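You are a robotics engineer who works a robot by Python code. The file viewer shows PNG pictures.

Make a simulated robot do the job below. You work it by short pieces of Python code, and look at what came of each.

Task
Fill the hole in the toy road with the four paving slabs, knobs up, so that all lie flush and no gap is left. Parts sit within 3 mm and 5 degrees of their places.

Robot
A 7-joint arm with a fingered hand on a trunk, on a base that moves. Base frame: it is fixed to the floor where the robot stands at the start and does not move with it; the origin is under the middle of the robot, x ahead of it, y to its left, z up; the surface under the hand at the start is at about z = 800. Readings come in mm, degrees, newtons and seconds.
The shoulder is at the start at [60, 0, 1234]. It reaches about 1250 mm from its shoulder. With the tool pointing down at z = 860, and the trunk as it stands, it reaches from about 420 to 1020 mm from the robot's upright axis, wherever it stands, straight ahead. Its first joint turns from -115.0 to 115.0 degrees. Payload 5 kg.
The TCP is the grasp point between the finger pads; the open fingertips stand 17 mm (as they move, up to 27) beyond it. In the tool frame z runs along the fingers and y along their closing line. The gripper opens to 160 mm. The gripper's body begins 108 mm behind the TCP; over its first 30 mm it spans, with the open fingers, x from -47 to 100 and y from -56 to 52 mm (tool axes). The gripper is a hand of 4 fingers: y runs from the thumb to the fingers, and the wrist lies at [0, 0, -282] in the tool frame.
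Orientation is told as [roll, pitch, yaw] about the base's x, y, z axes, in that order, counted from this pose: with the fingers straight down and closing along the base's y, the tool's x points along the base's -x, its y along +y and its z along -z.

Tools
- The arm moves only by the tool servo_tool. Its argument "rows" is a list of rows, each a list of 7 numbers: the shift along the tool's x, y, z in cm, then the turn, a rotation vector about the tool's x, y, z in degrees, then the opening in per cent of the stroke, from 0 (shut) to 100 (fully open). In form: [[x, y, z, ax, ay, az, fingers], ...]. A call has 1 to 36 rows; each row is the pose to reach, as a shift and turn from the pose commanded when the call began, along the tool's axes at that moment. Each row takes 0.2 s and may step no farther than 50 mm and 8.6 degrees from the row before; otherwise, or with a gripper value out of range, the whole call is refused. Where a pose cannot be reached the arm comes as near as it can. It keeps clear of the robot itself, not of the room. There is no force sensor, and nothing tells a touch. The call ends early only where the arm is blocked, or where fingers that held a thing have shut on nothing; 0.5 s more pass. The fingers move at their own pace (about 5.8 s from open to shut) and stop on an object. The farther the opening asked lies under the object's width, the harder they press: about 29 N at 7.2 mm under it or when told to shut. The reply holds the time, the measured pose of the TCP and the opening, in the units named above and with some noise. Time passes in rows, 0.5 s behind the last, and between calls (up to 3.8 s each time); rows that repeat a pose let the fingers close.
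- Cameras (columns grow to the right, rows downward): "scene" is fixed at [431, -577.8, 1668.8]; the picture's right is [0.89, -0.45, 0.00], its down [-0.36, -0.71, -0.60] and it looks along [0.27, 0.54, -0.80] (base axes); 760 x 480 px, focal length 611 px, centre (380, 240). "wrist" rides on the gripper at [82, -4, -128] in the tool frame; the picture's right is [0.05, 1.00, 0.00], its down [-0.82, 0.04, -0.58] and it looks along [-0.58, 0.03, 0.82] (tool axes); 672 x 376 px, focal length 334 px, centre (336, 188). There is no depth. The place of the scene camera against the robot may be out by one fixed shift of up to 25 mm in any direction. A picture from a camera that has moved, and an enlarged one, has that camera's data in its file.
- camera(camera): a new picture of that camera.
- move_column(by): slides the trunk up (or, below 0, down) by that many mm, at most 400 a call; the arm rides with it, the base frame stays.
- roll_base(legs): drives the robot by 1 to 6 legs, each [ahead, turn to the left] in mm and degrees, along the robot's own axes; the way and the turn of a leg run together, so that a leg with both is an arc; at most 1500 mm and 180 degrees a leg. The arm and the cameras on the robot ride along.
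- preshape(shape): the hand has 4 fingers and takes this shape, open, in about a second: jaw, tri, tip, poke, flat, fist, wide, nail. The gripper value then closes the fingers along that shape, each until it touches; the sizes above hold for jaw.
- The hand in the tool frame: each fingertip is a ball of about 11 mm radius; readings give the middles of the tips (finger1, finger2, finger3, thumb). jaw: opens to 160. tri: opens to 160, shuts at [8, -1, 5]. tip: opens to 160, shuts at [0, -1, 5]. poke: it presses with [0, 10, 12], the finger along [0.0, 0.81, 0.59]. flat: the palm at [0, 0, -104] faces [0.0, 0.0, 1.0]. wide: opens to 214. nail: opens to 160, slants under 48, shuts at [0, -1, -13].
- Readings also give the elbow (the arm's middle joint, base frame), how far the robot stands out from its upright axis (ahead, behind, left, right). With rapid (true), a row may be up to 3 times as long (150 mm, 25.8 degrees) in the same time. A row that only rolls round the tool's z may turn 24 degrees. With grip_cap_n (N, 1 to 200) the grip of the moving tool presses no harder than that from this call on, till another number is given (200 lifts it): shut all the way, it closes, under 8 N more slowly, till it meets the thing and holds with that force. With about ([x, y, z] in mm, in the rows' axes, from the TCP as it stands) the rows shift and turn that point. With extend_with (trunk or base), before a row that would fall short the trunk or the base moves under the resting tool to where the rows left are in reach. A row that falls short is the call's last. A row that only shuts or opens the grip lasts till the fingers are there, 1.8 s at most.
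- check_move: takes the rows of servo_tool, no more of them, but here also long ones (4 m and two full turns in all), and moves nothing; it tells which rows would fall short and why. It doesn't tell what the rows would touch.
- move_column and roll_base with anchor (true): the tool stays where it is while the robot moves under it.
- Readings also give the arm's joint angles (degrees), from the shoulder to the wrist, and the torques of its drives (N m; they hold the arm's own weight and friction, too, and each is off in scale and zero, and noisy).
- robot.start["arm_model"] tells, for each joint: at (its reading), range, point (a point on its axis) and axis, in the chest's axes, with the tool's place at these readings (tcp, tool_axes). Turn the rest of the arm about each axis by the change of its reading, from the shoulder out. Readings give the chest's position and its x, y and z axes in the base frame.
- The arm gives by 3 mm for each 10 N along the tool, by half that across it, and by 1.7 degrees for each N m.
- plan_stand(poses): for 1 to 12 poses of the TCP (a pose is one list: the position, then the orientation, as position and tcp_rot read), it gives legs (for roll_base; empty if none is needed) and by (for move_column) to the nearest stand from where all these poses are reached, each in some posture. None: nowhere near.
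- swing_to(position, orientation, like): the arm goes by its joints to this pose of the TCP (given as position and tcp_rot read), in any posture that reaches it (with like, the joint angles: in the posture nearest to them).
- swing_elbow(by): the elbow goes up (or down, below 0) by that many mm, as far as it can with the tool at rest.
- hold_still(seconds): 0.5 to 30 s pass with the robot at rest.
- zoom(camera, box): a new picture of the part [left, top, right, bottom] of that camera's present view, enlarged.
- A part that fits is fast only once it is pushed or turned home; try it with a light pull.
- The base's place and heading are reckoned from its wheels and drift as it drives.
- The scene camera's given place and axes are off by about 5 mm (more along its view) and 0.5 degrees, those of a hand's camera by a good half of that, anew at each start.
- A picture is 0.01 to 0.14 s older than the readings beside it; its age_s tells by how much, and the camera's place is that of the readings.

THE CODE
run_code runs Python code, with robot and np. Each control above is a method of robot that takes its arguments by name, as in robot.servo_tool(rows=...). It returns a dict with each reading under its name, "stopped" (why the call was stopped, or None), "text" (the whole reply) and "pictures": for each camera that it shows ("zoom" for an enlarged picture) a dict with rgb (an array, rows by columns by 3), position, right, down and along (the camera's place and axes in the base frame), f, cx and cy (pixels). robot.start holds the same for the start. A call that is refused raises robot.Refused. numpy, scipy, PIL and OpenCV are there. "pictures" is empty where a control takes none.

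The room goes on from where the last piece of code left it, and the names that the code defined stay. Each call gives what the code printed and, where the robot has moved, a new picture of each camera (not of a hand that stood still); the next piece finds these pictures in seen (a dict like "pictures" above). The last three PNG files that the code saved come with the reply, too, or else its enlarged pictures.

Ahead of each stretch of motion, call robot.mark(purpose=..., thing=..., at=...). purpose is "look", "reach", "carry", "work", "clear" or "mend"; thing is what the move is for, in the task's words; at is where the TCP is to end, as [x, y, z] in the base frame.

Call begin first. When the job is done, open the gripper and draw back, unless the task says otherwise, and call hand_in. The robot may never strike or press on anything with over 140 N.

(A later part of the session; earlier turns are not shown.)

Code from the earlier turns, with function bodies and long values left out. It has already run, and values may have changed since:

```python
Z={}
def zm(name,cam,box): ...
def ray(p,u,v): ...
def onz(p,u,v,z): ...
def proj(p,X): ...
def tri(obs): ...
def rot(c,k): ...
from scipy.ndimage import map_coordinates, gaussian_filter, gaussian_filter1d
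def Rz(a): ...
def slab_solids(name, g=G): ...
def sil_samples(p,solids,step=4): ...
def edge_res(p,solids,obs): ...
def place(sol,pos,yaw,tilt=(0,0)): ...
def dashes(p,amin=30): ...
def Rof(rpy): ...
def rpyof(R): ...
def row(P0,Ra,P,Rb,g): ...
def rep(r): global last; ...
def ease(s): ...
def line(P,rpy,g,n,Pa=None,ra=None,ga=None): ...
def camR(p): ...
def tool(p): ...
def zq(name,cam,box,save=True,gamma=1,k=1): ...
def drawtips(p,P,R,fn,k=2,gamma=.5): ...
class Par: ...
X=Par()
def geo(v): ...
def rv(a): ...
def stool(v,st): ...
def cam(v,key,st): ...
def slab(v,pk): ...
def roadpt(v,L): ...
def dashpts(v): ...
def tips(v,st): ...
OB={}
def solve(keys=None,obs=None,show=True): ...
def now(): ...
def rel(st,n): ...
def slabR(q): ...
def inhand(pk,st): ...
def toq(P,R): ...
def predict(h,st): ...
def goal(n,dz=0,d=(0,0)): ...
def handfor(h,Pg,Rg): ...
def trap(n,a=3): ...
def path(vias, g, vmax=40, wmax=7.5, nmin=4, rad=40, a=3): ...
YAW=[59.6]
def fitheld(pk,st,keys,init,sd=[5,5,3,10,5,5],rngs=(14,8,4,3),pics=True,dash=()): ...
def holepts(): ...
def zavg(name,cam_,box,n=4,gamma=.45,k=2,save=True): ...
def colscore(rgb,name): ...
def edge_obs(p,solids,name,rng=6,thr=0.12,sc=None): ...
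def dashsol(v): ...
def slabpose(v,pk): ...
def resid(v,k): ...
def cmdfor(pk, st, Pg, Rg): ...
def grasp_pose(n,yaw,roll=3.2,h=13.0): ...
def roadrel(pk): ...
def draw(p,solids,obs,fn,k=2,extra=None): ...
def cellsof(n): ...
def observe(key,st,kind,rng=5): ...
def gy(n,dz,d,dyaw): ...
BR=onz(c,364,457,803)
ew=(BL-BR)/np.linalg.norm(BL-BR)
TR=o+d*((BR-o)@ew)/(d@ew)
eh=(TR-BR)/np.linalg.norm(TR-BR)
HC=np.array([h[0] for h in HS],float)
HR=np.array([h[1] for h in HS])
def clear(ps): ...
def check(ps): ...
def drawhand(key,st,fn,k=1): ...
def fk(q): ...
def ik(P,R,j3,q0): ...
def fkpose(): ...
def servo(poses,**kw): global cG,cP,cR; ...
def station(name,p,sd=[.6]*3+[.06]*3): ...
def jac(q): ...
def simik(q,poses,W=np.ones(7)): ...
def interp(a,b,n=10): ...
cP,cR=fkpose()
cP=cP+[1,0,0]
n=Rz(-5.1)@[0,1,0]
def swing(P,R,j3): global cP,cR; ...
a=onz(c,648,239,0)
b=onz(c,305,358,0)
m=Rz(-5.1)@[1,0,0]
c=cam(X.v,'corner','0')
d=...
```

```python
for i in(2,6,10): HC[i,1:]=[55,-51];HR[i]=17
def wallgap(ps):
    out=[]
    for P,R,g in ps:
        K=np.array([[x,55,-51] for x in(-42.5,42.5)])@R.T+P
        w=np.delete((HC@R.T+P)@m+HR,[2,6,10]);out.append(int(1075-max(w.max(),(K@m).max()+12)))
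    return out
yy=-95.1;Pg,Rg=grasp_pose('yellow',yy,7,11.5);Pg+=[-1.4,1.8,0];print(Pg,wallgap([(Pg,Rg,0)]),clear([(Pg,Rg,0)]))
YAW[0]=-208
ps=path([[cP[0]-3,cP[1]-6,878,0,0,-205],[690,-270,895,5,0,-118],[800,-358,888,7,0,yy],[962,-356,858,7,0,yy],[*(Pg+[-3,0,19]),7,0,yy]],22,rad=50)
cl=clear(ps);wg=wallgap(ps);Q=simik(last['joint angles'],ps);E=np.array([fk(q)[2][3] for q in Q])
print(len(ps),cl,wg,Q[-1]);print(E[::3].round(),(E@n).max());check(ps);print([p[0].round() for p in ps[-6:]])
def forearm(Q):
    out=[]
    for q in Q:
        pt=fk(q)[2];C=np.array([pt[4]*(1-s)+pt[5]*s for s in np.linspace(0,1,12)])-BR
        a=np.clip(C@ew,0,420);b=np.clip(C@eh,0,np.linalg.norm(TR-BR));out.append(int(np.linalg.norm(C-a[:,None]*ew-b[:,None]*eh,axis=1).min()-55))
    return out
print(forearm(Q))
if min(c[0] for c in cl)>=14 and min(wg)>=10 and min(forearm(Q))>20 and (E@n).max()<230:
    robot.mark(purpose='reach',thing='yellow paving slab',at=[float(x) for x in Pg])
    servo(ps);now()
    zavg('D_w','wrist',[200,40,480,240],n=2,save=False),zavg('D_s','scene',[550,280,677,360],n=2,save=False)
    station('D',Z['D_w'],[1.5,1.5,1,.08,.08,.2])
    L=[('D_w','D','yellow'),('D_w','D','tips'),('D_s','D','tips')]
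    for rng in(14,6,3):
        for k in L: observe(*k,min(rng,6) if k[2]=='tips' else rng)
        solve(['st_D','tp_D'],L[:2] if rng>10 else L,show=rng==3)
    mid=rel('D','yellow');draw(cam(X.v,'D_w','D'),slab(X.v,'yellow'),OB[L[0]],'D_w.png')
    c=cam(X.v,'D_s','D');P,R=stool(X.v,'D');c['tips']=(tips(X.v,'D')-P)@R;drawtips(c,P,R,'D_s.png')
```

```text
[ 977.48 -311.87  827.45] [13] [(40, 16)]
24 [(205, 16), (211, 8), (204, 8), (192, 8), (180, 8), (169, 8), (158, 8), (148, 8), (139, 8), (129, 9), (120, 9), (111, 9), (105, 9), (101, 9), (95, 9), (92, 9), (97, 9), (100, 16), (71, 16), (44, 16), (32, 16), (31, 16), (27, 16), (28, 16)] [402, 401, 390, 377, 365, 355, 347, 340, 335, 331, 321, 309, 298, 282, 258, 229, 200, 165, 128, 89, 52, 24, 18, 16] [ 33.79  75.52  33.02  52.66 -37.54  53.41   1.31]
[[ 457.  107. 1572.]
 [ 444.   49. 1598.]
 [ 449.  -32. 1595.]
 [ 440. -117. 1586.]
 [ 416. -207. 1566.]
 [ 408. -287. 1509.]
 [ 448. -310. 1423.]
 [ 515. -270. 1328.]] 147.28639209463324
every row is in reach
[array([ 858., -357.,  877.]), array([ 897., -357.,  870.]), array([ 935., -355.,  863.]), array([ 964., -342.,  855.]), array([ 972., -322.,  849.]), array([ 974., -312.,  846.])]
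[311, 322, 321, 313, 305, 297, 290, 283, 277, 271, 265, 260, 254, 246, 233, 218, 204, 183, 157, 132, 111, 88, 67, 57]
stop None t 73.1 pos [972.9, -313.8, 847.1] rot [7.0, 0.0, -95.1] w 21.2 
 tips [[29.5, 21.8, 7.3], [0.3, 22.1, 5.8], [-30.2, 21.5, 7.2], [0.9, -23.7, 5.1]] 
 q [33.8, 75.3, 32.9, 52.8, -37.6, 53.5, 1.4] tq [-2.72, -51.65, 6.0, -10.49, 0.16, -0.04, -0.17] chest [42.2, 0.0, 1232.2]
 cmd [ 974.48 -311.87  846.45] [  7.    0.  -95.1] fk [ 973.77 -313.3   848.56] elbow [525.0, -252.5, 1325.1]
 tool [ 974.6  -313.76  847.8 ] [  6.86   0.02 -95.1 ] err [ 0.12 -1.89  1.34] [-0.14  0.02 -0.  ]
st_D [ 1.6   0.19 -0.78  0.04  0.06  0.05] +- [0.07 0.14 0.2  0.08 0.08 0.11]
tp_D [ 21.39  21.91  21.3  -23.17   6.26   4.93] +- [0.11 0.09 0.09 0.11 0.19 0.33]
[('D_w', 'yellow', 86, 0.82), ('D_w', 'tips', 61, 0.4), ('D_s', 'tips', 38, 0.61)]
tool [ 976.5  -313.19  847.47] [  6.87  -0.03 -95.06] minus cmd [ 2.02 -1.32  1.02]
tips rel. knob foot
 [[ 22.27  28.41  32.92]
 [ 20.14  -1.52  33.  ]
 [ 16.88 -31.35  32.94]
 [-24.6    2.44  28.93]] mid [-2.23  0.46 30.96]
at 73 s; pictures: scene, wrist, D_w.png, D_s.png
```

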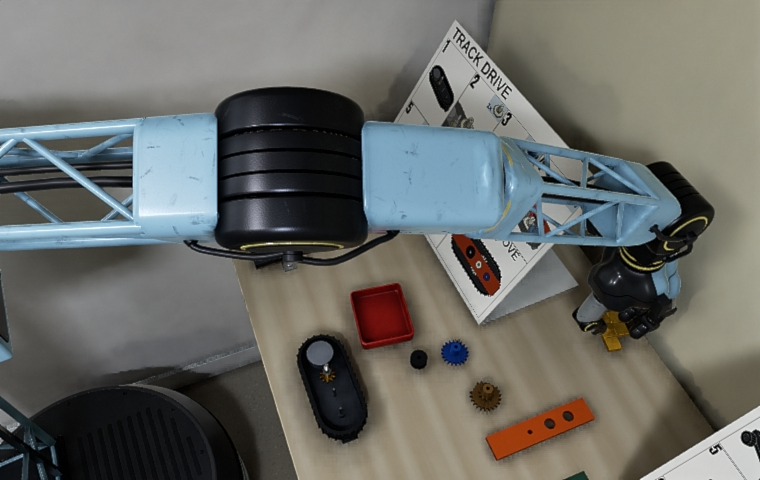

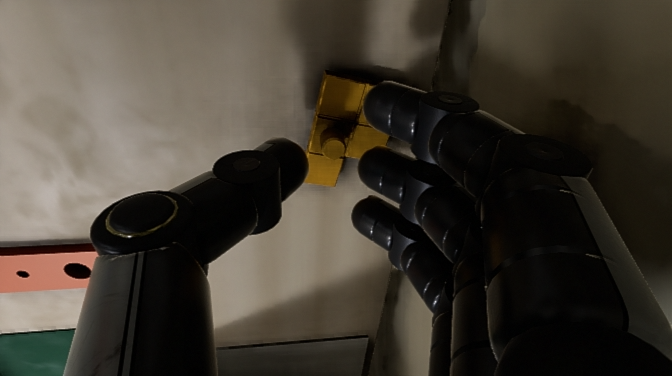

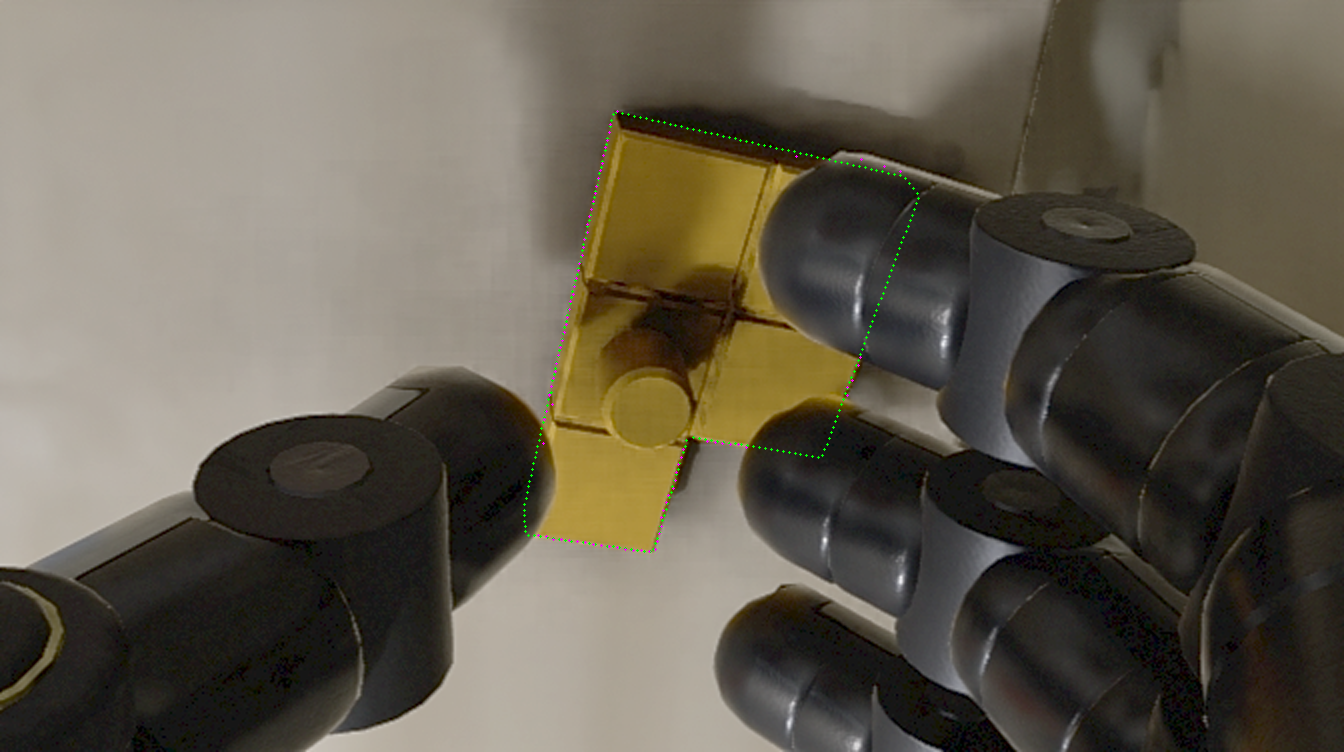

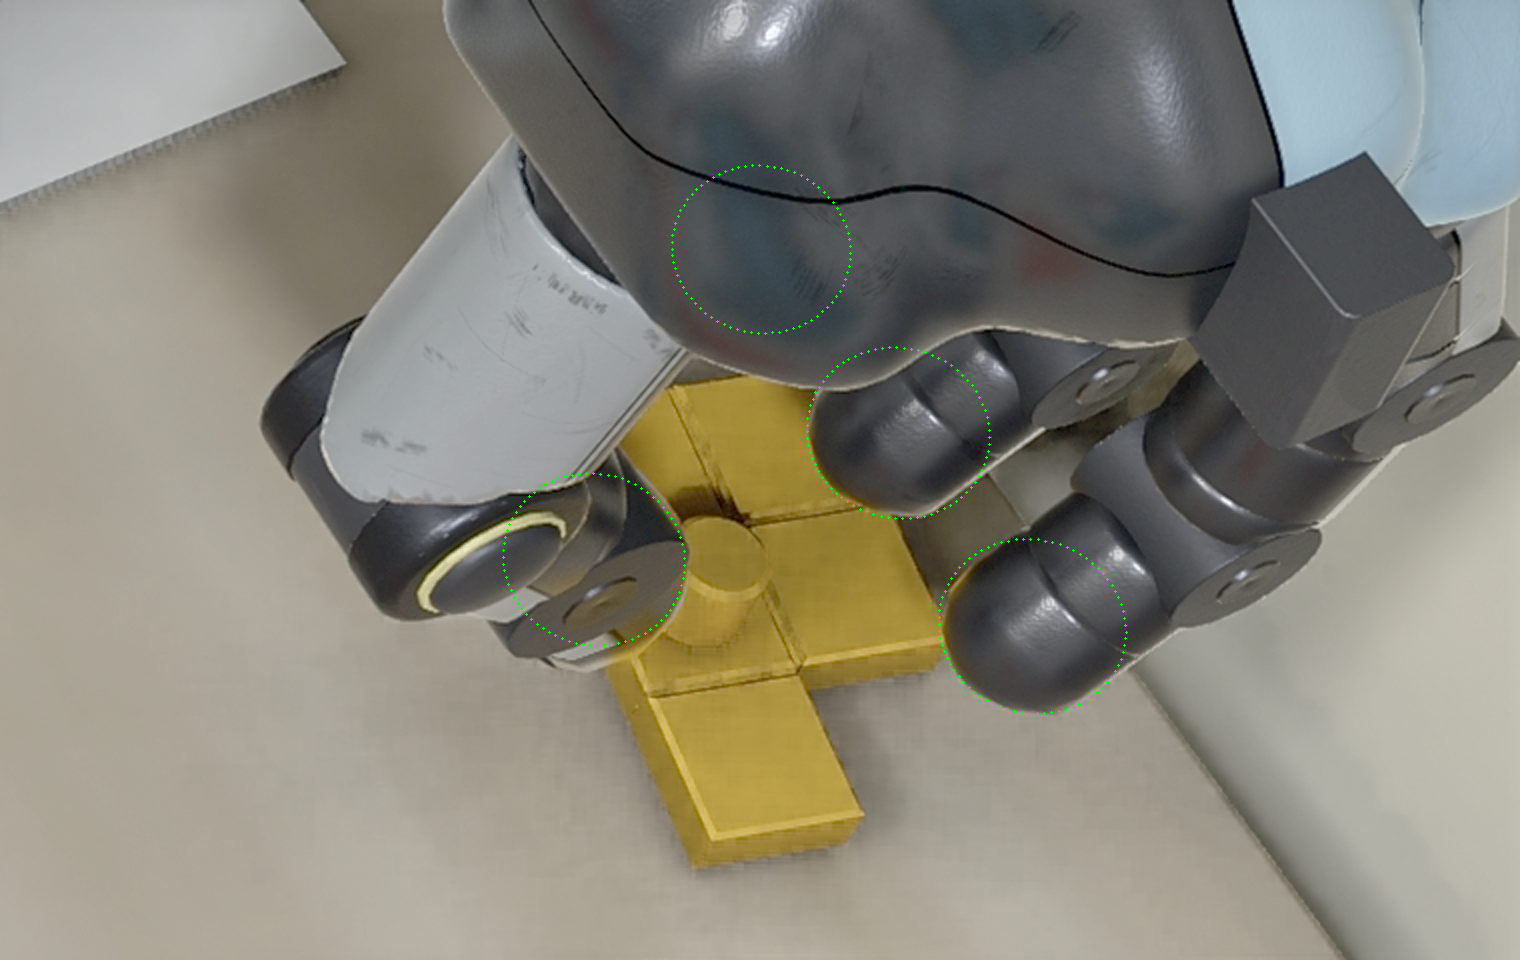

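```python
Pg=cP+[1.9,-.45,-19.6];e=rpyof(cR)
ps=line(Pg,e,22,4);ps=[(np.array([*Pg[:2],p[0][2]]) if i>0 else p[0],p[1],p[2]) for i,p in enumerate(ps)]
servo(ps+[(Pg,cR,4),(Pg,cR,4)],grip_cap_n=15);now()
zavg('E_w','wrist',[220,40,460,250],n=2);zavg('E_s','scene',[550,285,677,365],n=2,save=False)
station('E',Z['E_w'],[1.5,1.5,1,.08,.08,.2]);X.v['st_E']=X.v['st_D'].copy()
q=X.v['yellow'];fitheld('yellow_E','E',['E_w','E_s'],[q[0],q[1],811,q[2],0,0],sd=[4,4,1,8,2,2],rngs=(14,8,4,3),pics=False)
hE=inhand('yellow_E','E');print(hE);print('tips in slab frame\n',(np.array(last['fingertips'])-hE[0])@hE[1])
if abs(X.v['yellow_E'][3]-q[2])<5 and abs(hE[0][0])<2.5:
    Ph,Rh=handfor(hE,*goal('yellow'))
    robot.mark(purpose='carry',thing='yellow paving slab',at=[float(x) for x in Ph])
    YAW[0]=yy;ps=path([[*(cP+[-2,-2,14]),*e],[*(cP+[-22,-32,27]),*e]],4,nmin=6,rad=10);print(clear(ps),wallgap(ps))
    servo(ps);now()
    zavg('F_w','wrist',[220,40,460,250],n=2,save=False);zavg('F_s','scene',[555,298,682,378],n=2,save=False)
    station('F',Z['F_w'],[1.5,1.5,1,.08,.08,.2]);X.v['st_F']=X.v['st_E'].copy()
    fitheld('yellow_F','F',['F_w','F_s'],predict(hE,'F'))
    hF=inhand('yellow_F','F');print(hF);print('tips in slab frame\n',(np.array(last['fingertips'])-hF[0])@hF[1])
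```

```text
stop None t 75.6 pos [975.5, -312.3, 827.0] rot [7.1, 0.0, -95.1] w 5.3 
 tips [[30.1, 8.5, 3.7], [0.2, 17.0, 6.6], [-29.6, 5.6, 3.7], [0.6, -13.1, 2.7]] 
 q [33.3, 77.0, 32.5, 51.5, -37.5, 52.6, 1.0] tq [-2.45, -50.84, 5.09, -10.24, 0.17, -0.04, -0.14] chest [42.2, 0.1, 1232.2]
 cmd [ 976.38 -312.32  826.85] [  7.    0.  -95.1] fk [ 976.83 -312.02  829.24] elbow [529.4, -253.2, 1309.5]
 tool [ 976.06 -313.18  827.14] [  7.02   0.03 -95.16] err [-0.31 -0.86  0.28] [ 0.02  0.03 -0.06]
yellow_E [ 981.46 -313.51  811.91  -17.35    1.27    1.42] +- [0.42 0.19 0.71 0.25 0.55 0.68]
st_E [ 0.79 -0.21 -0.51  0.   -0.   -0.05] +- [0.43 0.41 0.76 0.08 0.08 0.18]
[('E_w', 'yellow_E', 50, 0.8), ('E_s', 'yellow_E', 50, 0.91)]
(array([-0.78,  1.07, 16.51]), array([[-0.21,  0.98, -0.02],
       [ 0.97,  0.21,  0.15],
       [ 0.15,  0.01, -0.99]]))
tips in slab frame
 [[ -1.27  31.59  13.16]
 [ 13.68   4.21  12.17]
 [  8.52 -27.36  13.92]
 [-16.06  -1.82  11.49]]
[(37, 16), (32, 16), (27, 16), (26, 16), (27, 16), (28, 16)] [14, 16, 21, 27, 31, 33]
stop None t 77.3 pos [954.6, -346.1, 853.5] rot [7.0, 0.1, -95.1] w 4.2 
 tips [[30.2, 10.3, 4.9], [-0.3, 17.3, 6.5], [-29.5, 7.7, 4.2], [0.3, -13.9, 4.5]] 
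 q [36.5, 74.0, 32.5, 55.0, -36.7, 52.6, -0.8] tq [-3.15, -51.51, 5.54, -11.21, 0.13, 0.16, -0.22] chest [42.5, -0.1, 1232.2]
 cmd [ 954.38 -344.32  853.85] [  7.    0.  -95.1] fk [ 955.07 -343.72  853.7 ] elbow [507.6, -270.3, 1334.2]
 tool [ 955.62 -345.13  853.18] [  6.91   0.05 -95.16] err [ 1.24 -0.81 -0.67] [-0.09  0.05 -0.06]
yellow_F [ 959.77 -345.57  837.    -19.05   -0.19    2.3 ] +- [0.53 0.22 0.93 0.22 0.58 0.49]
st_F [ 1.39 -0.97  0.2  -0.    0.    0.03] +- [0.53 0.37 0.87 0.08 0.08 0.17]
[('F_w', 'yellow_F', 60, 0.46), ('F_s', 'yellow_F', 57, 0.76)]
(array([-0.41,  0.24, 16.78]), array([[-0.24,  0.97,  0.01],
       [ 0.96,  0.24,  0.16],
       [ 0.15,  0.05, -0.99]]))
tips in slab frame
 [[  0.41  31.54  13.57]
 [ 14.73   3.68  12.89]
 [ 12.24 -27.04  13.39]
 [-15.61  -3.24   9.85]]
at 77 s; pictures: scene, wrist, E_w.png, F_w.png, F_s.png
```

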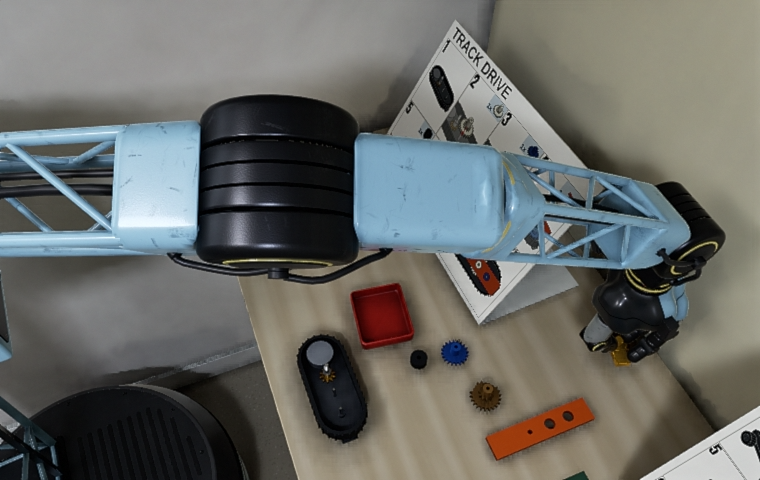

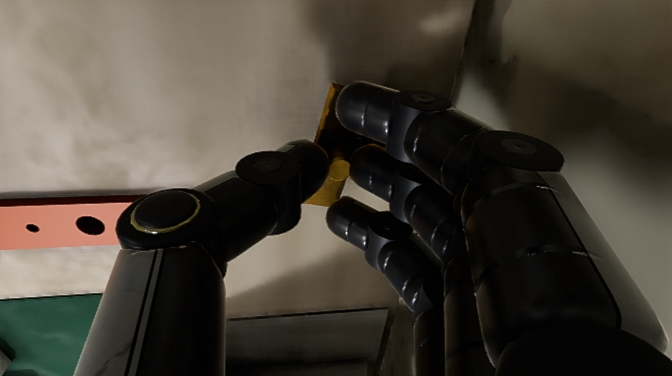

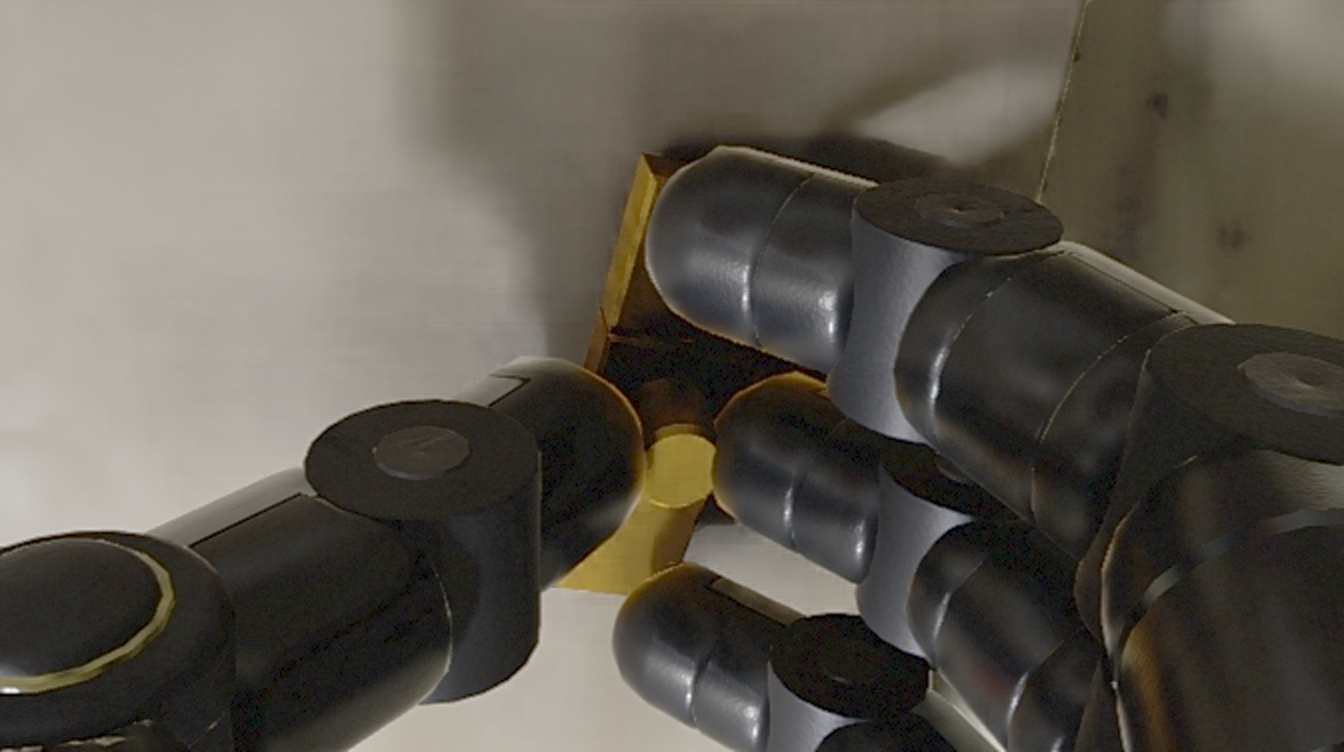

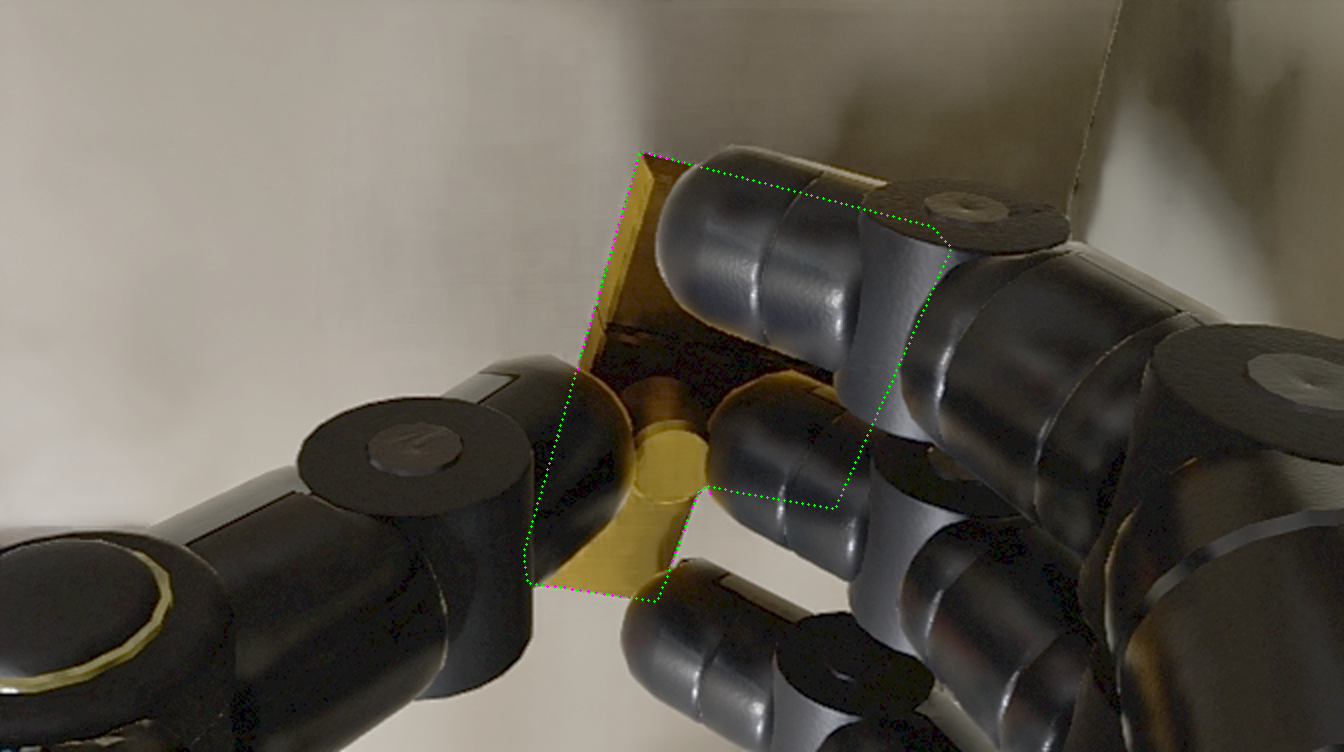

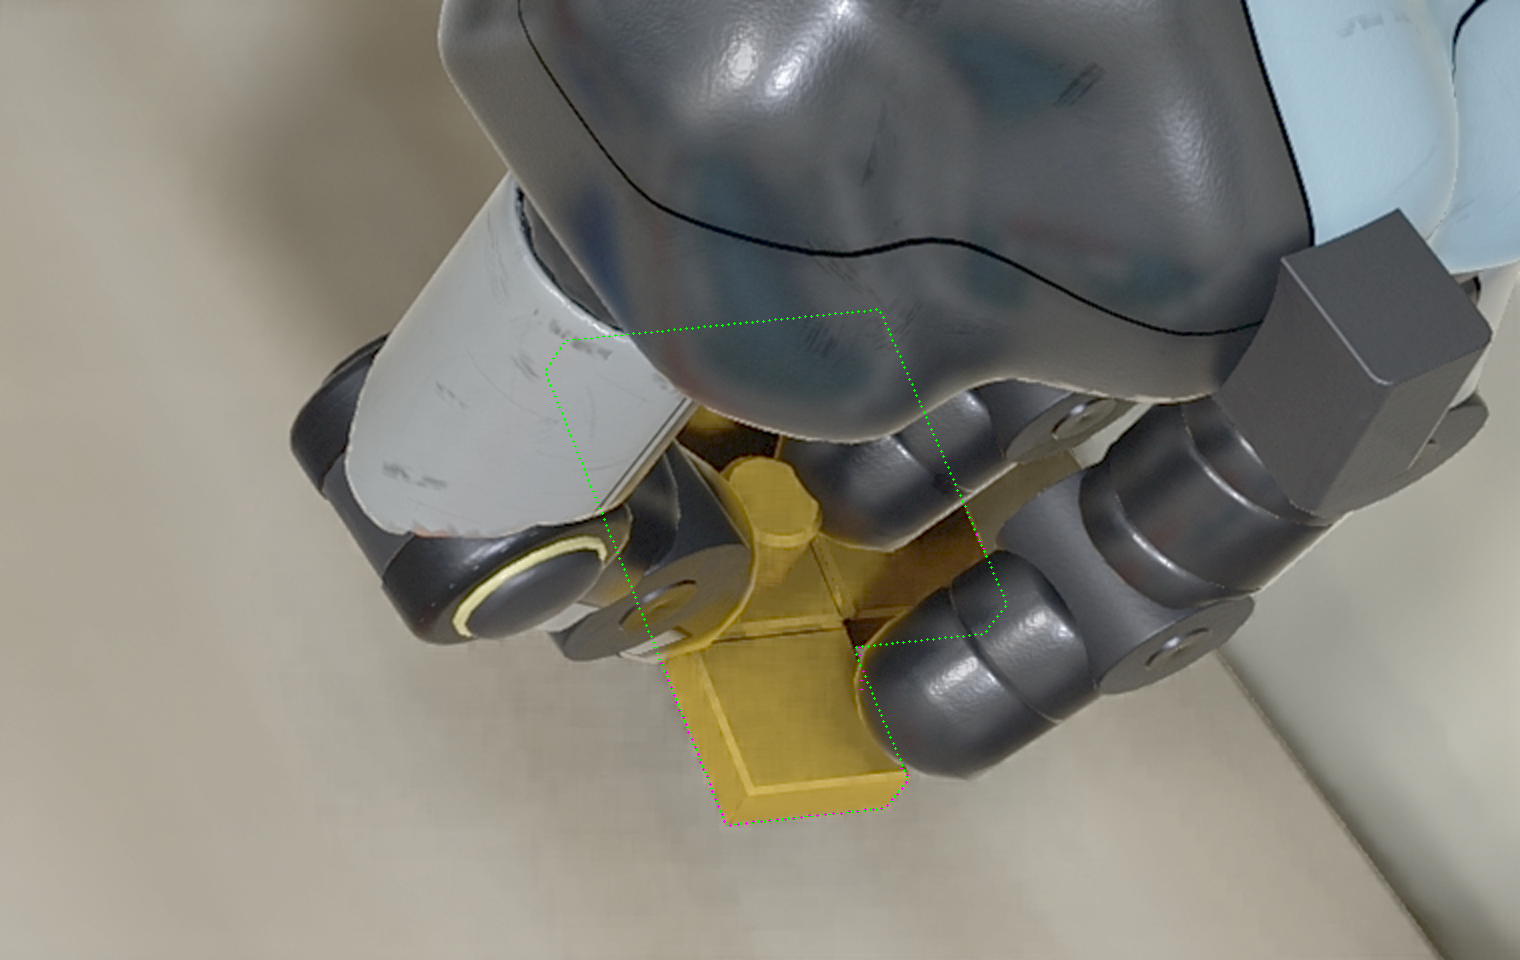

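```python
DY=(0,.45)
Ph,Rh=handfor(hF,*goal('yellow',12.5,DY));e=rpyof(Rh);print(Ph,e)
ps=path([[880,-356,880,7,0,-94],[740,-335,892,8,0,-68],[Ph[0]+20,Ph[1]-60,872,e[0],e[1],e[2]-2],[Ph[0]+1,Ph[1]-3,858,*e],[*Ph,*e]],4,vmax=38,rad=50)
cl=clear(ps);Q=simik(last['joint angles'],ps);E=np.array([fk(q)[2][3] for q in Q])
print(len(ps),cl,Q[-1]);print(E[::3].round(),(E@n).max(),np.linalg.norm(E-[443,-572,1675],axis=1).min());check(ps);print([p[0].round() for p in ps])
if min(c[0] for c in cl)>=14 and min(forearm(Q))>20 and (E@n).max()<230 and E[:,1].min()>-370:
    servo(ps);now()
    zavg('G_w','wrist',[220,40,460,250],n=3),zavg('G_s','scene',[218,200,345,280],n=3),zavg('G_w2','wrist',[150,0,620,330],n=2)
    station('G',Z['G_w'],[1]*3+[.12]*3);q=predict(hF,'G');print('pred',q)
    fitheld('yellow_G','G',['G_w','G_s'],q,dash=['G_w','G_w2']);roadrel('yellow_G')
    hG=inhand('yellow_G','G');print(hG);print('tips in slab frame\n',(np.array(last['fingertips'])-hG[0])@hG[1])
```

```text
[578.12  77.36 843.23] [9.24 0.43 8.93]
21 [(25, 16), (27, 16), (44, 16), (75, 16), (83, 10), (86, 10), (92, 9), (97, 9), (96, 1), (87, 1), (95, 1), (107, 0), (120, 0), (133, 0), (147, 0), (163, 0), (178, 0), (192, 0), (202, 0), (207, 0), (206, 0)] [ 33.78  54.67  43.36 128.21 -71.6   26.63 -32.98]
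[[ 504. -278. 1348.]
 [ 446. -312. 1424.]
 [ 374. -344. 1478.]
 [ 360. -338. 1500.]
 [ 374. -319. 1509.]
 [ 406. -289. 1509.]
 [ 453. -234. 1506.]] -169.0256838720312 303.36221648268065
every row is in reach
[array([ 945., -346.,  857.]), array([ 925., -349.,  864.]), array([ 896., -352.,  873.]), array([ 860., -352.,  881.]), array([ 824., -348.,  885.]), array([ 788., -342.,  888.]), array([ 755., -330.,  890.]), array([ 732., -308.,  890.]), array([ 716., -276.,  889.]), array([ 703., -242.,  887.]), array([ 689., -208.,  885.]), array([ 675., -175.,  883.]), array([ 662., -141.,  881.]), array([ 648., -107.,  879.]), array([635., -73., 877.]), array([621., -40., 875.]), array([608.,  -6., 873.]), array([595.,  28., 869.]), array([585.,  57., 862.]), array([579.,  75., 853.]), array([578.,  77., 843.])]
stop None t 81.9 pos [577.5, 75.2, 844.1] rot [9.3, 0.8, 8.7] w 4.2 
 tips [[30.2, 12.8, 4.9], [-0.3, 17.3, 6.5], [-29.3, 10.1, 6.3], [0.6, -15.3, 4.9]] 
 q [34.8, 55.3, 44.5, 128.0, -71.4, 27.9, -33.4] tq [-1.82, -32.03, 7.58, -1.97, 0.33, -0.01, -0.26] chest [42.5, 0.2, 1232.1]
 cmd [578.12  77.36 843.23] [9.24 0.43 8.93] fk [578.25  76.15 844.26] elbow [471.3, -218.4, 1491.1]
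 tool [579.34  76.5  844.77] [9.29 0.92 8.76] err [ 1.22 -0.86  1.54] [ 0.05  0.49 -0.18]
pred [579.13  79.16 827.67  84.77  -0.     0.42]
yellow_G [576.57  78.97 828.99  80.68   4.13  -5.32] +- [0.1  0.16 0.2  0.22 0.43 0.45]
st_G [ 0.31  0.69  0.45 -0.09 -0.05  0.01] +- [0.06 0.1  0.22 0.09 0.1  0.03]
[('G_w', 'yellow_G', 33, 1.38), ('G_s', 'yellow_G', 53, 0.86), ('G_w', 'dash', 129, 0.26), ('G_w2', 'dash', 122, 0.3)]
yellow_G off (road axes) [-1.25 -1.   14.79] yaw -4.27 tilt [ 4.13 -5.32]
(array([ 2.59, -0.03, 15.9 ]), array([[-0.3 ,  0.95,  0.12],
       [ 0.95,  0.29,  0.1 ],
       [ 0.06,  0.14, -0.99]]))
tips in slab frame
 [[  3.08  28.31  15.39]
 [ 16.76   1.03  10.72]
 [ 18.74 -28.53   6.8 ]
 [-14.6   -7.93   9.07]]
at 82 s; pictures: scene, wrist, G_w2.png, G_w.png, G_s.png
```

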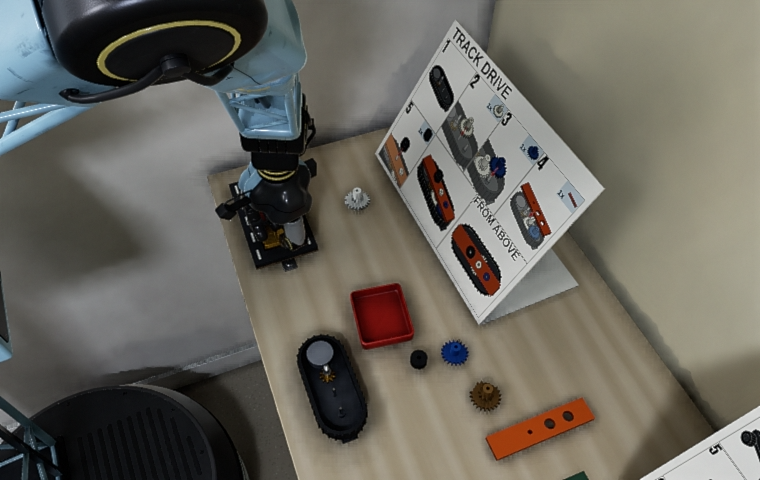

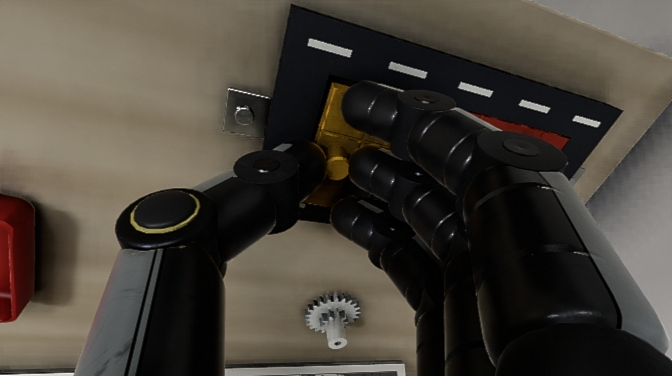

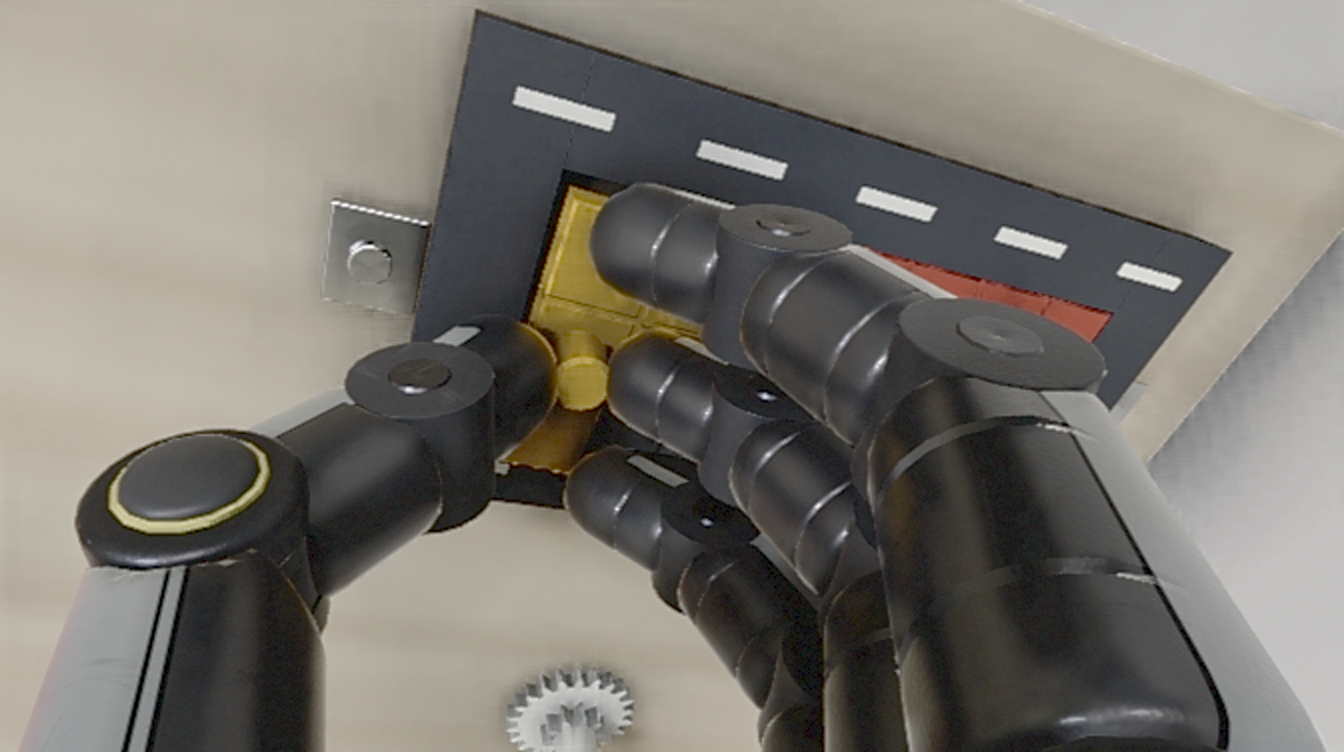

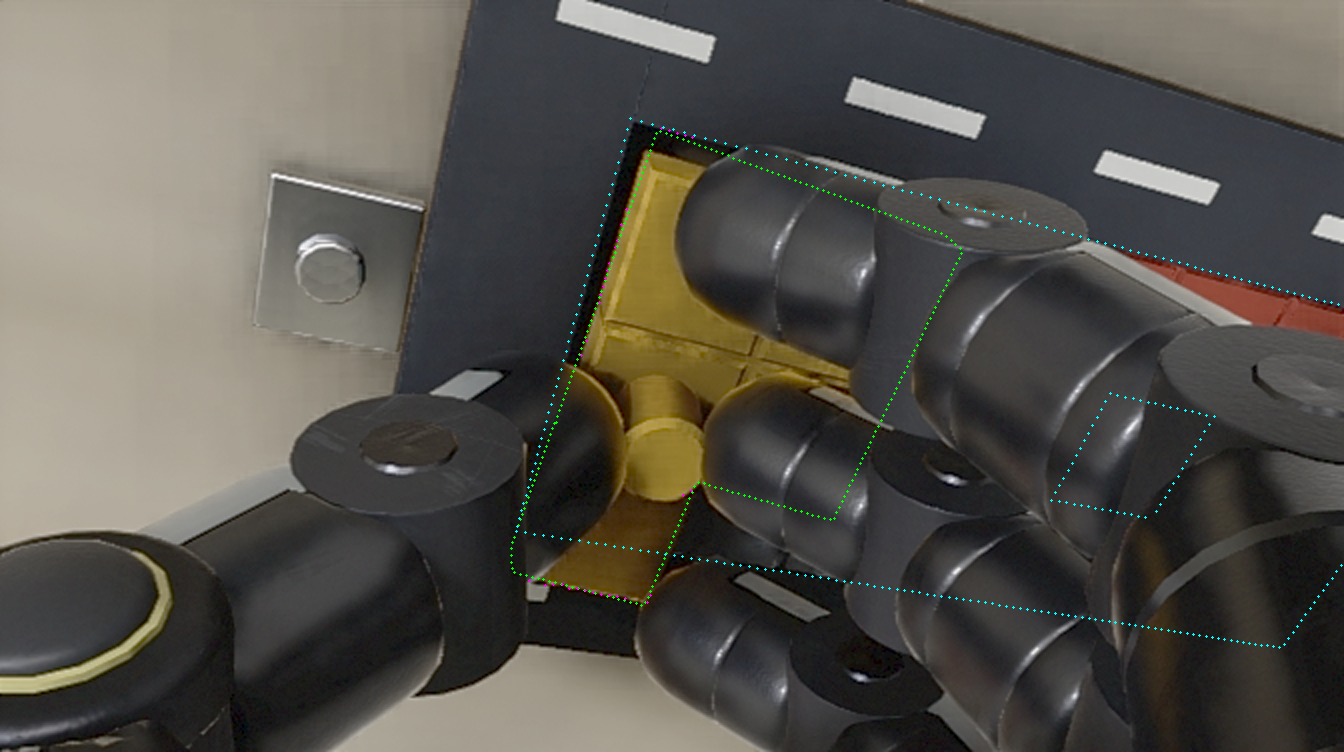

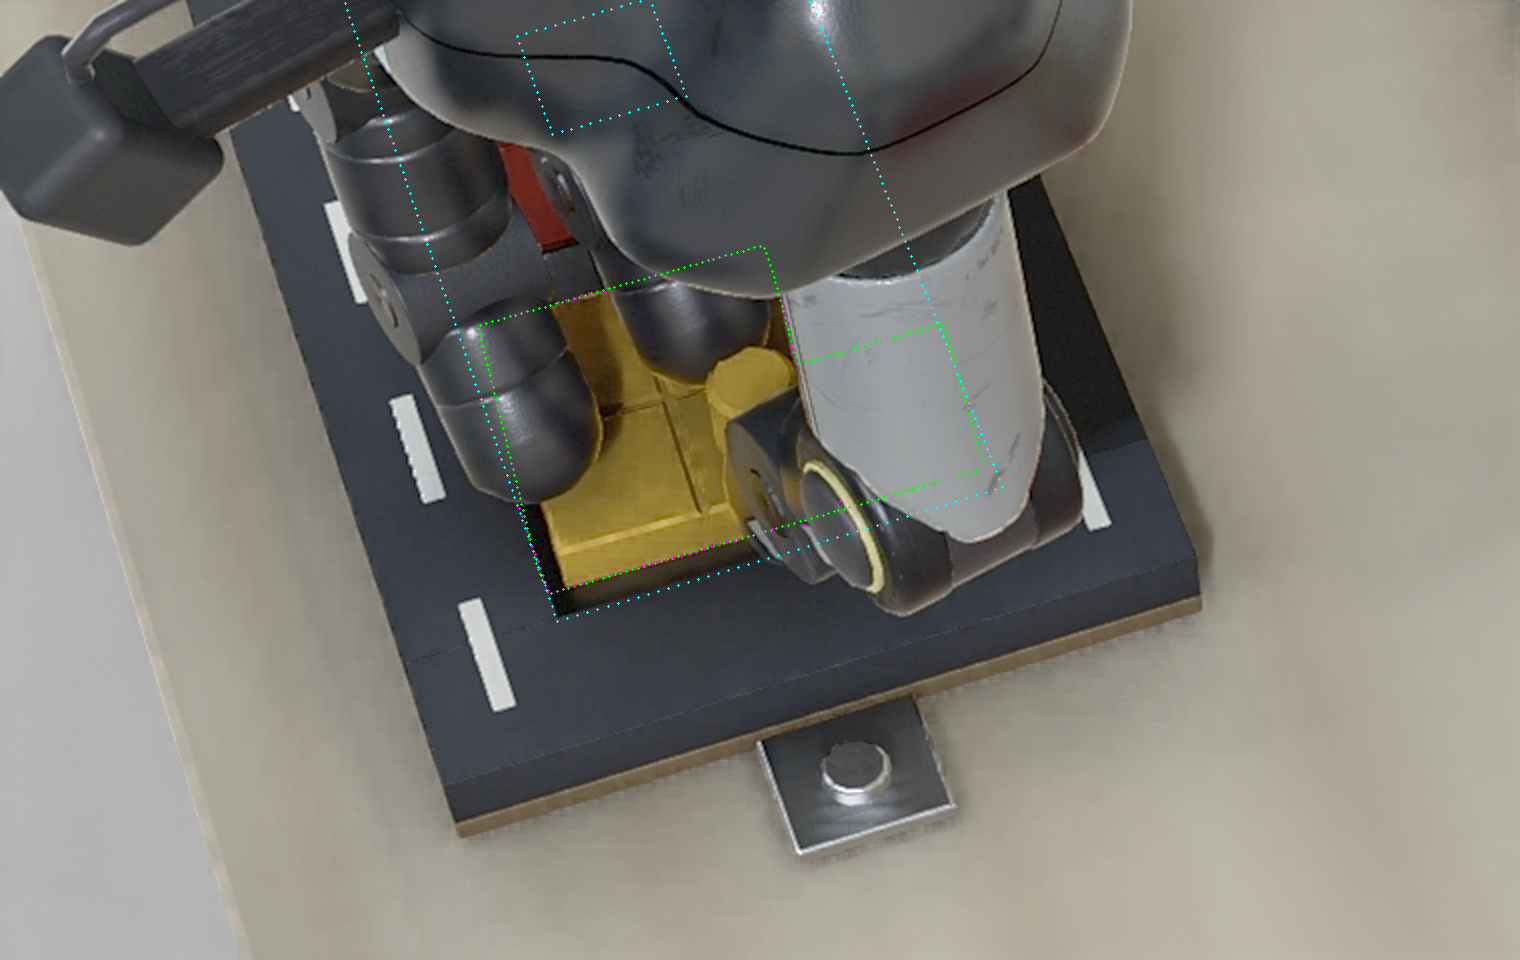

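```python
_cs=colscore
def colscore(rgb,name):
    if name!='yellow': return _cs(rgb,name)
    f=gaussian_filter(rgb.astype(float),(0.6,0.6,0));l=np.maximum((f[...,0]+f[...,1])/2-1.3*f[...,2],0);return l/(f.sum(2)+50),l
OB['G_w','G','knob:yellow_G']=[np.array([663,465])/2]
fitheld('yellow_G','G',['G_w','G_s'],predict(hF,'G'),rngs=(8,5,3,3),dash=['G_w','G_w2']);roadrel('yellow_G')
hG=inhand('yellow_G','G');print(hG);print('tips in slab frame\n',(np.array(last['fingertips'])-hG[0])@hG[1])
q=X.v['yellow_G'];print(2*proj(cam(X.v,'G_s','G'),[q[:3]+slabR(q)@p for p in([0,0,14],[-10,32,-.4],[-10,11,-.4],[11,11,0])]))
c=cam(X.v,'road2','0');Rr=Rz(X.v['road'][2])
for u in[(595,556),(1035,423)]: print('hole corner',Rr.T@(onz(c,u[0]/2,u[1]/2,814.3)-[*X.v['road'][:2],0]))
```

```text
yellow_G [579.66  79.28 827.9   83.67   4.77   0.03] +- [0.1  0.15 0.19 0.27 0.42 0.34]
st_G [ 0.28  0.7   0.57 -0.14 -0.07  0.01] +- [0.06 0.1  0.22 0.09 0.1  0.03]
[('G_w', 'yellow_G', 51, 0.8), ('G_s', 'yellow_G', 41, 0.42), ('G_w', 'dash', 129, 0.25), ('G_w2', 'dash', 122, 0.28)]
yellow_G [579.67  79.27 827.88  83.63   4.8    0.03] +- [0.1  0.15 0.19 0.27 0.42 0.34]
st_G [ 0.29  0.7   0.55 -0.13 -0.07  0.01] +- [0.06 0.1  0.22 0.09 0.1  0.03]
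[('G_w', 'yellow_G', 50, 0.77), ('G_s', 'yellow_G', 41, 0.39), ('G_w', 'dash', 129, 0.25), ('G_w2', 'dash', 122, 0.29)]
yellow_G off (road axes) [ 1.81 -0.42 13.68] yaw -1.32 tilt [4.8  0.03]
(array([-0.55, -0.38, 17.02]), array([[-0.26,  0.97,  0.03],
       [ 0.96,  0.26,  0.08],
       [ 0.07,  0.05, -1.  ]]))
tips in slab frame
 [[  3.91  32.53  13.89]
 [ 16.26   4.31  11.85]
 [ 16.83 -25.55  10.74]
 [-15.49  -3.26  10.96]]
[[751.41 383.4 ]
 [561.82 553.  ]
 [704.72 513.66]
 [667.1  396.38]]
hole corner [-33.04 -76.7  814.3 ]
hole corner [ 33.24 -76.73 814.3 ]
at 82 s; pictures: G_w.png, G_s.png
```

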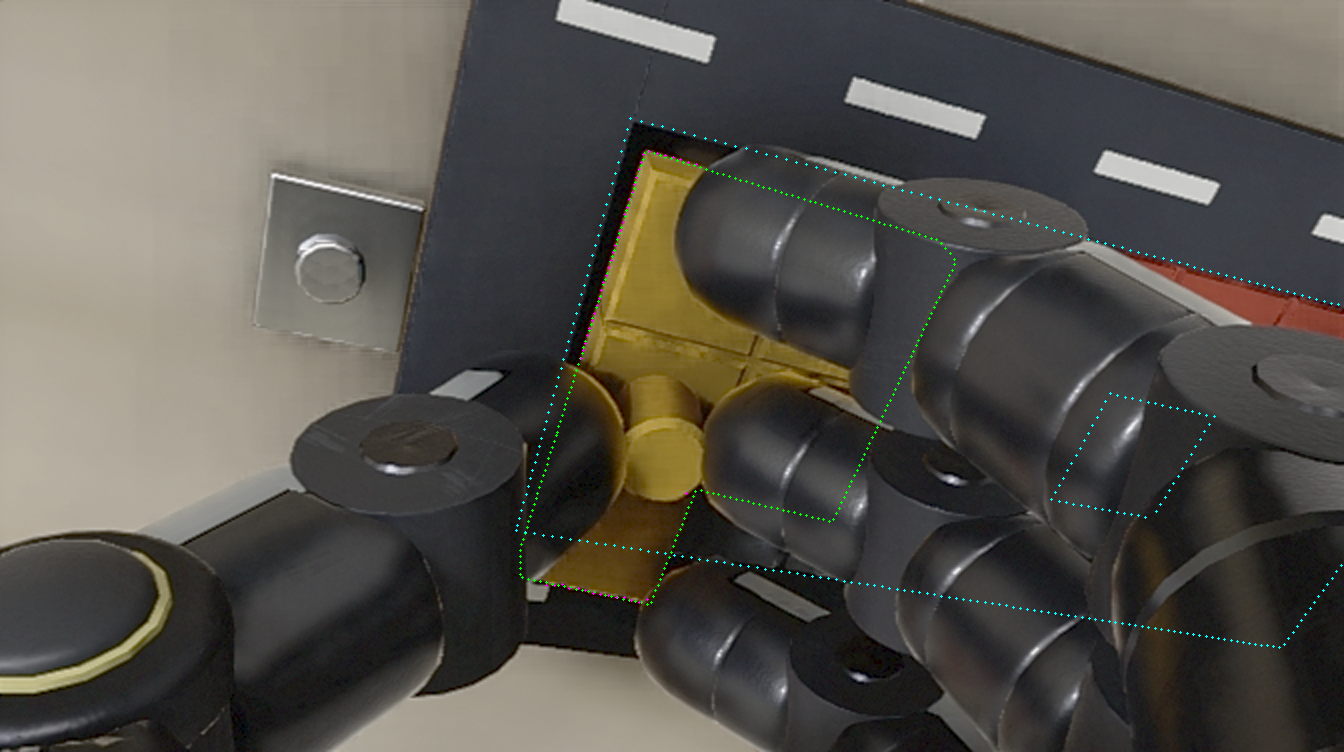

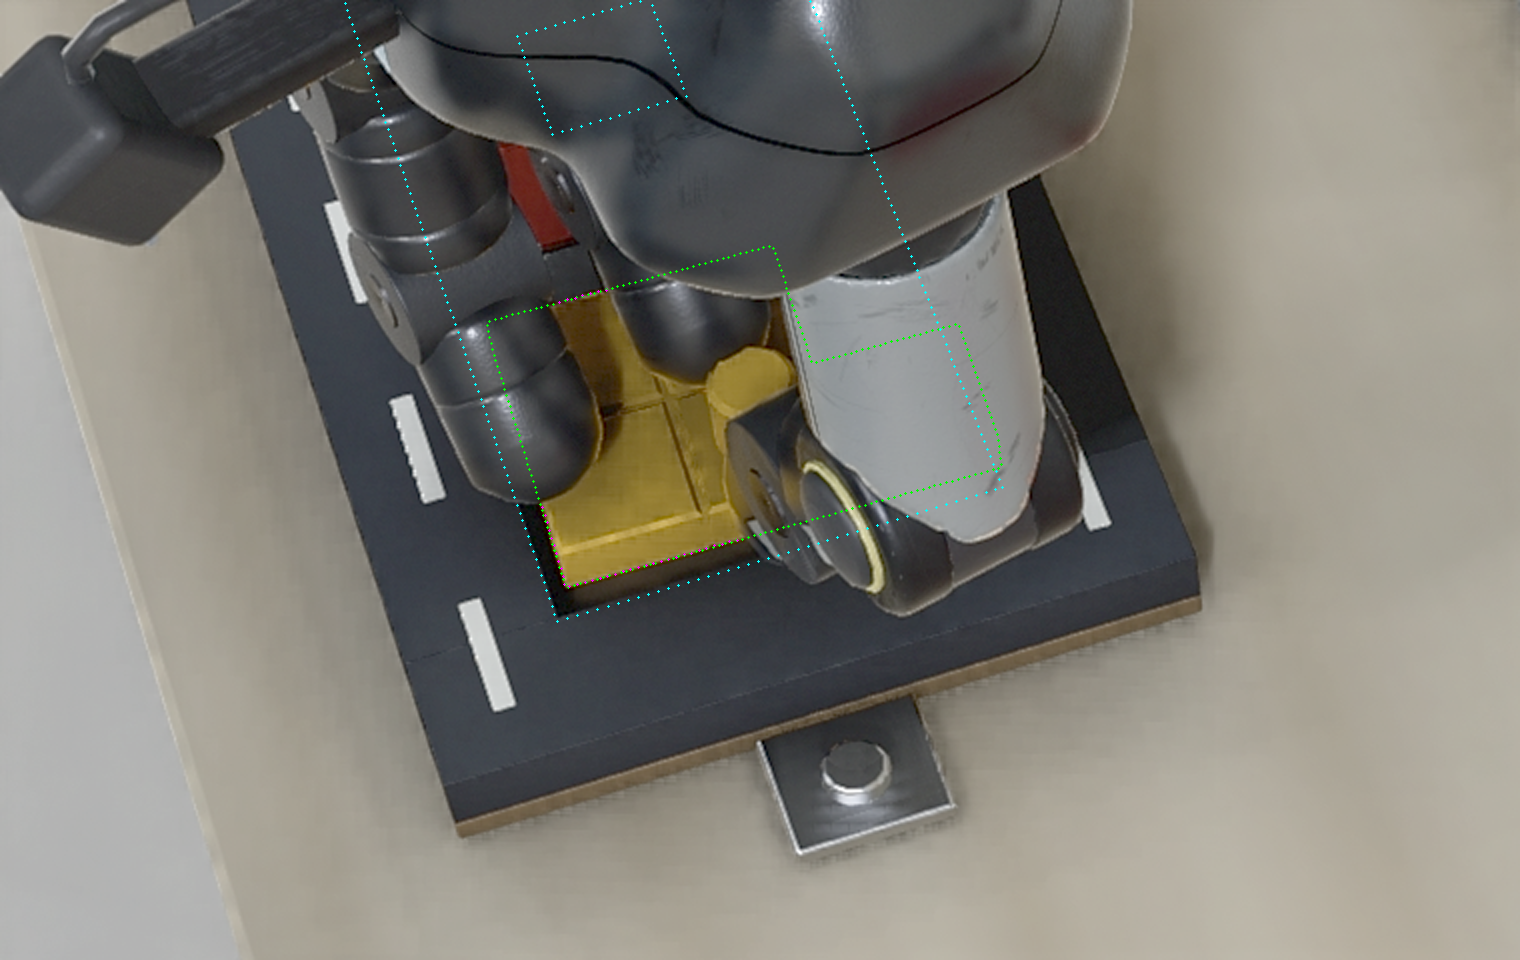

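```python
DY=(0.05,.55)
P1,R1=cmdfor('yellow_G','G',*goal('yellow',11,DY));print(P1,rpyof(R1))
servo(line(P1,rpyof(R1),4,3));now()
zavg('H_w','wrist',[220,40,460,250],n=3,save=False),zavg('H_s','scene',[218,200,345,280],n=3,save=False),zavg('H_w2','wrist',[150,0,620,330],n=2,save=False)
station('H',Z['H_w'],[1]*3+[.12]*3);X.v['st_H']=X.v['st_G'].copy();q=predict(hG,'H');print('pred',q)
fitheld('yellow_H','H',['H_w','H_s'],q,sd=[2,2,2,1,1,1],rngs=(8,5,3,3),dash=['H_w','H_w2']);roadrel('yellow_H')
hH=inhand('yellow_H','H');print(hH);print('tips in slab frame\n',(np.array(last['fingertips'])-hH[0])@hH[1])
```

```text
[576.47  79.9  840.68] [ 4.49  1.15 10.18]
stop None t 83.0 pos [576.6, 78.1, 840.3] rot [4.6, 1.1, 10.3] w 3.2 
 tips [[29.4, 11.1, 6.6], [-0.3, 17.3, 6.5], [-29.3, 10.1, 6.3], [0.6, -15.3, 4.9]] 
 q [29.8, 53.8, 42.2, 128.0, -73.9, 29.9, -29.2] tq [-2.07, -33.14, 7.32, -2.49, 0.22, 0.38, -0.25] chest [42.3, 0.2, 1232.1]
 cmd [576.47  79.9  840.68] [ 4.49  1.15 10.18] fk [576.96  78.97 841.85] elbow [484.0, -182.9, 1500.6]
 tool [578.    77.53 840.83] [ 4.39  1.34 10.33] err [ 1.53 -2.37  0.14] [-0.1   0.19  0.15]
pred [578.45  80.32 825.03  85.33   0.02  -0.33]
yellow_H [577.66  80.11 823.13  84.98  -1.94  -0.88] +- [0.09 0.12 0.16 0.22 0.32 0.29]
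st_H [-0.56  0.4  -0.96 -0.06 -0.06 -0.06] +- [0.06 0.08 0.21 0.09 0.1  0.03]
[('H_w', 'yellow_H', 52, 0.65), ('H_s', 'yellow_H', 43, 0.39), ('H_w', 'dash', 134, 0.3), ('H_w2', 'dash', 130, 0.25)]
yellow_H [577.65  80.11 823.15  85.    -1.93  -0.88] +- [0.09 0.12 0.16 0.22 0.32 0.29]
st_H [-0.56  0.4  -0.97 -0.06 -0.06 -0.06] +- [0.06 0.08 0.21 0.09 0.1  0.03]
[('H_w', 'yellow_H', 53, 0.68), ('H_s', 'yellow_H', 43, 0.4), ('H_w', 'dash', 134, 0.29), ('H_w2', 'dash', 130, 0.25)]
yellow_H off (road axes) [-0.27  0.23  8.95] yaw 0.05 tilt [-1.93 -0.88]
(array([-0.62, -0.35, 17.38]), array([[-0.26,  0.96,  0.03],
       [ 0.96,  0.26,  0.11],
       [ 0.1 ,  0.06, -0.99]]))
tips in slab frame
 [[  1.95  31.28  12.89]
 [ 15.74   4.26  12.82]
 [ 16.49 -25.57  11.35]
 [-15.92  -3.43  10.74]]
at 83 s; pictures: scene, wrist, H_w.png, H_s.png
```

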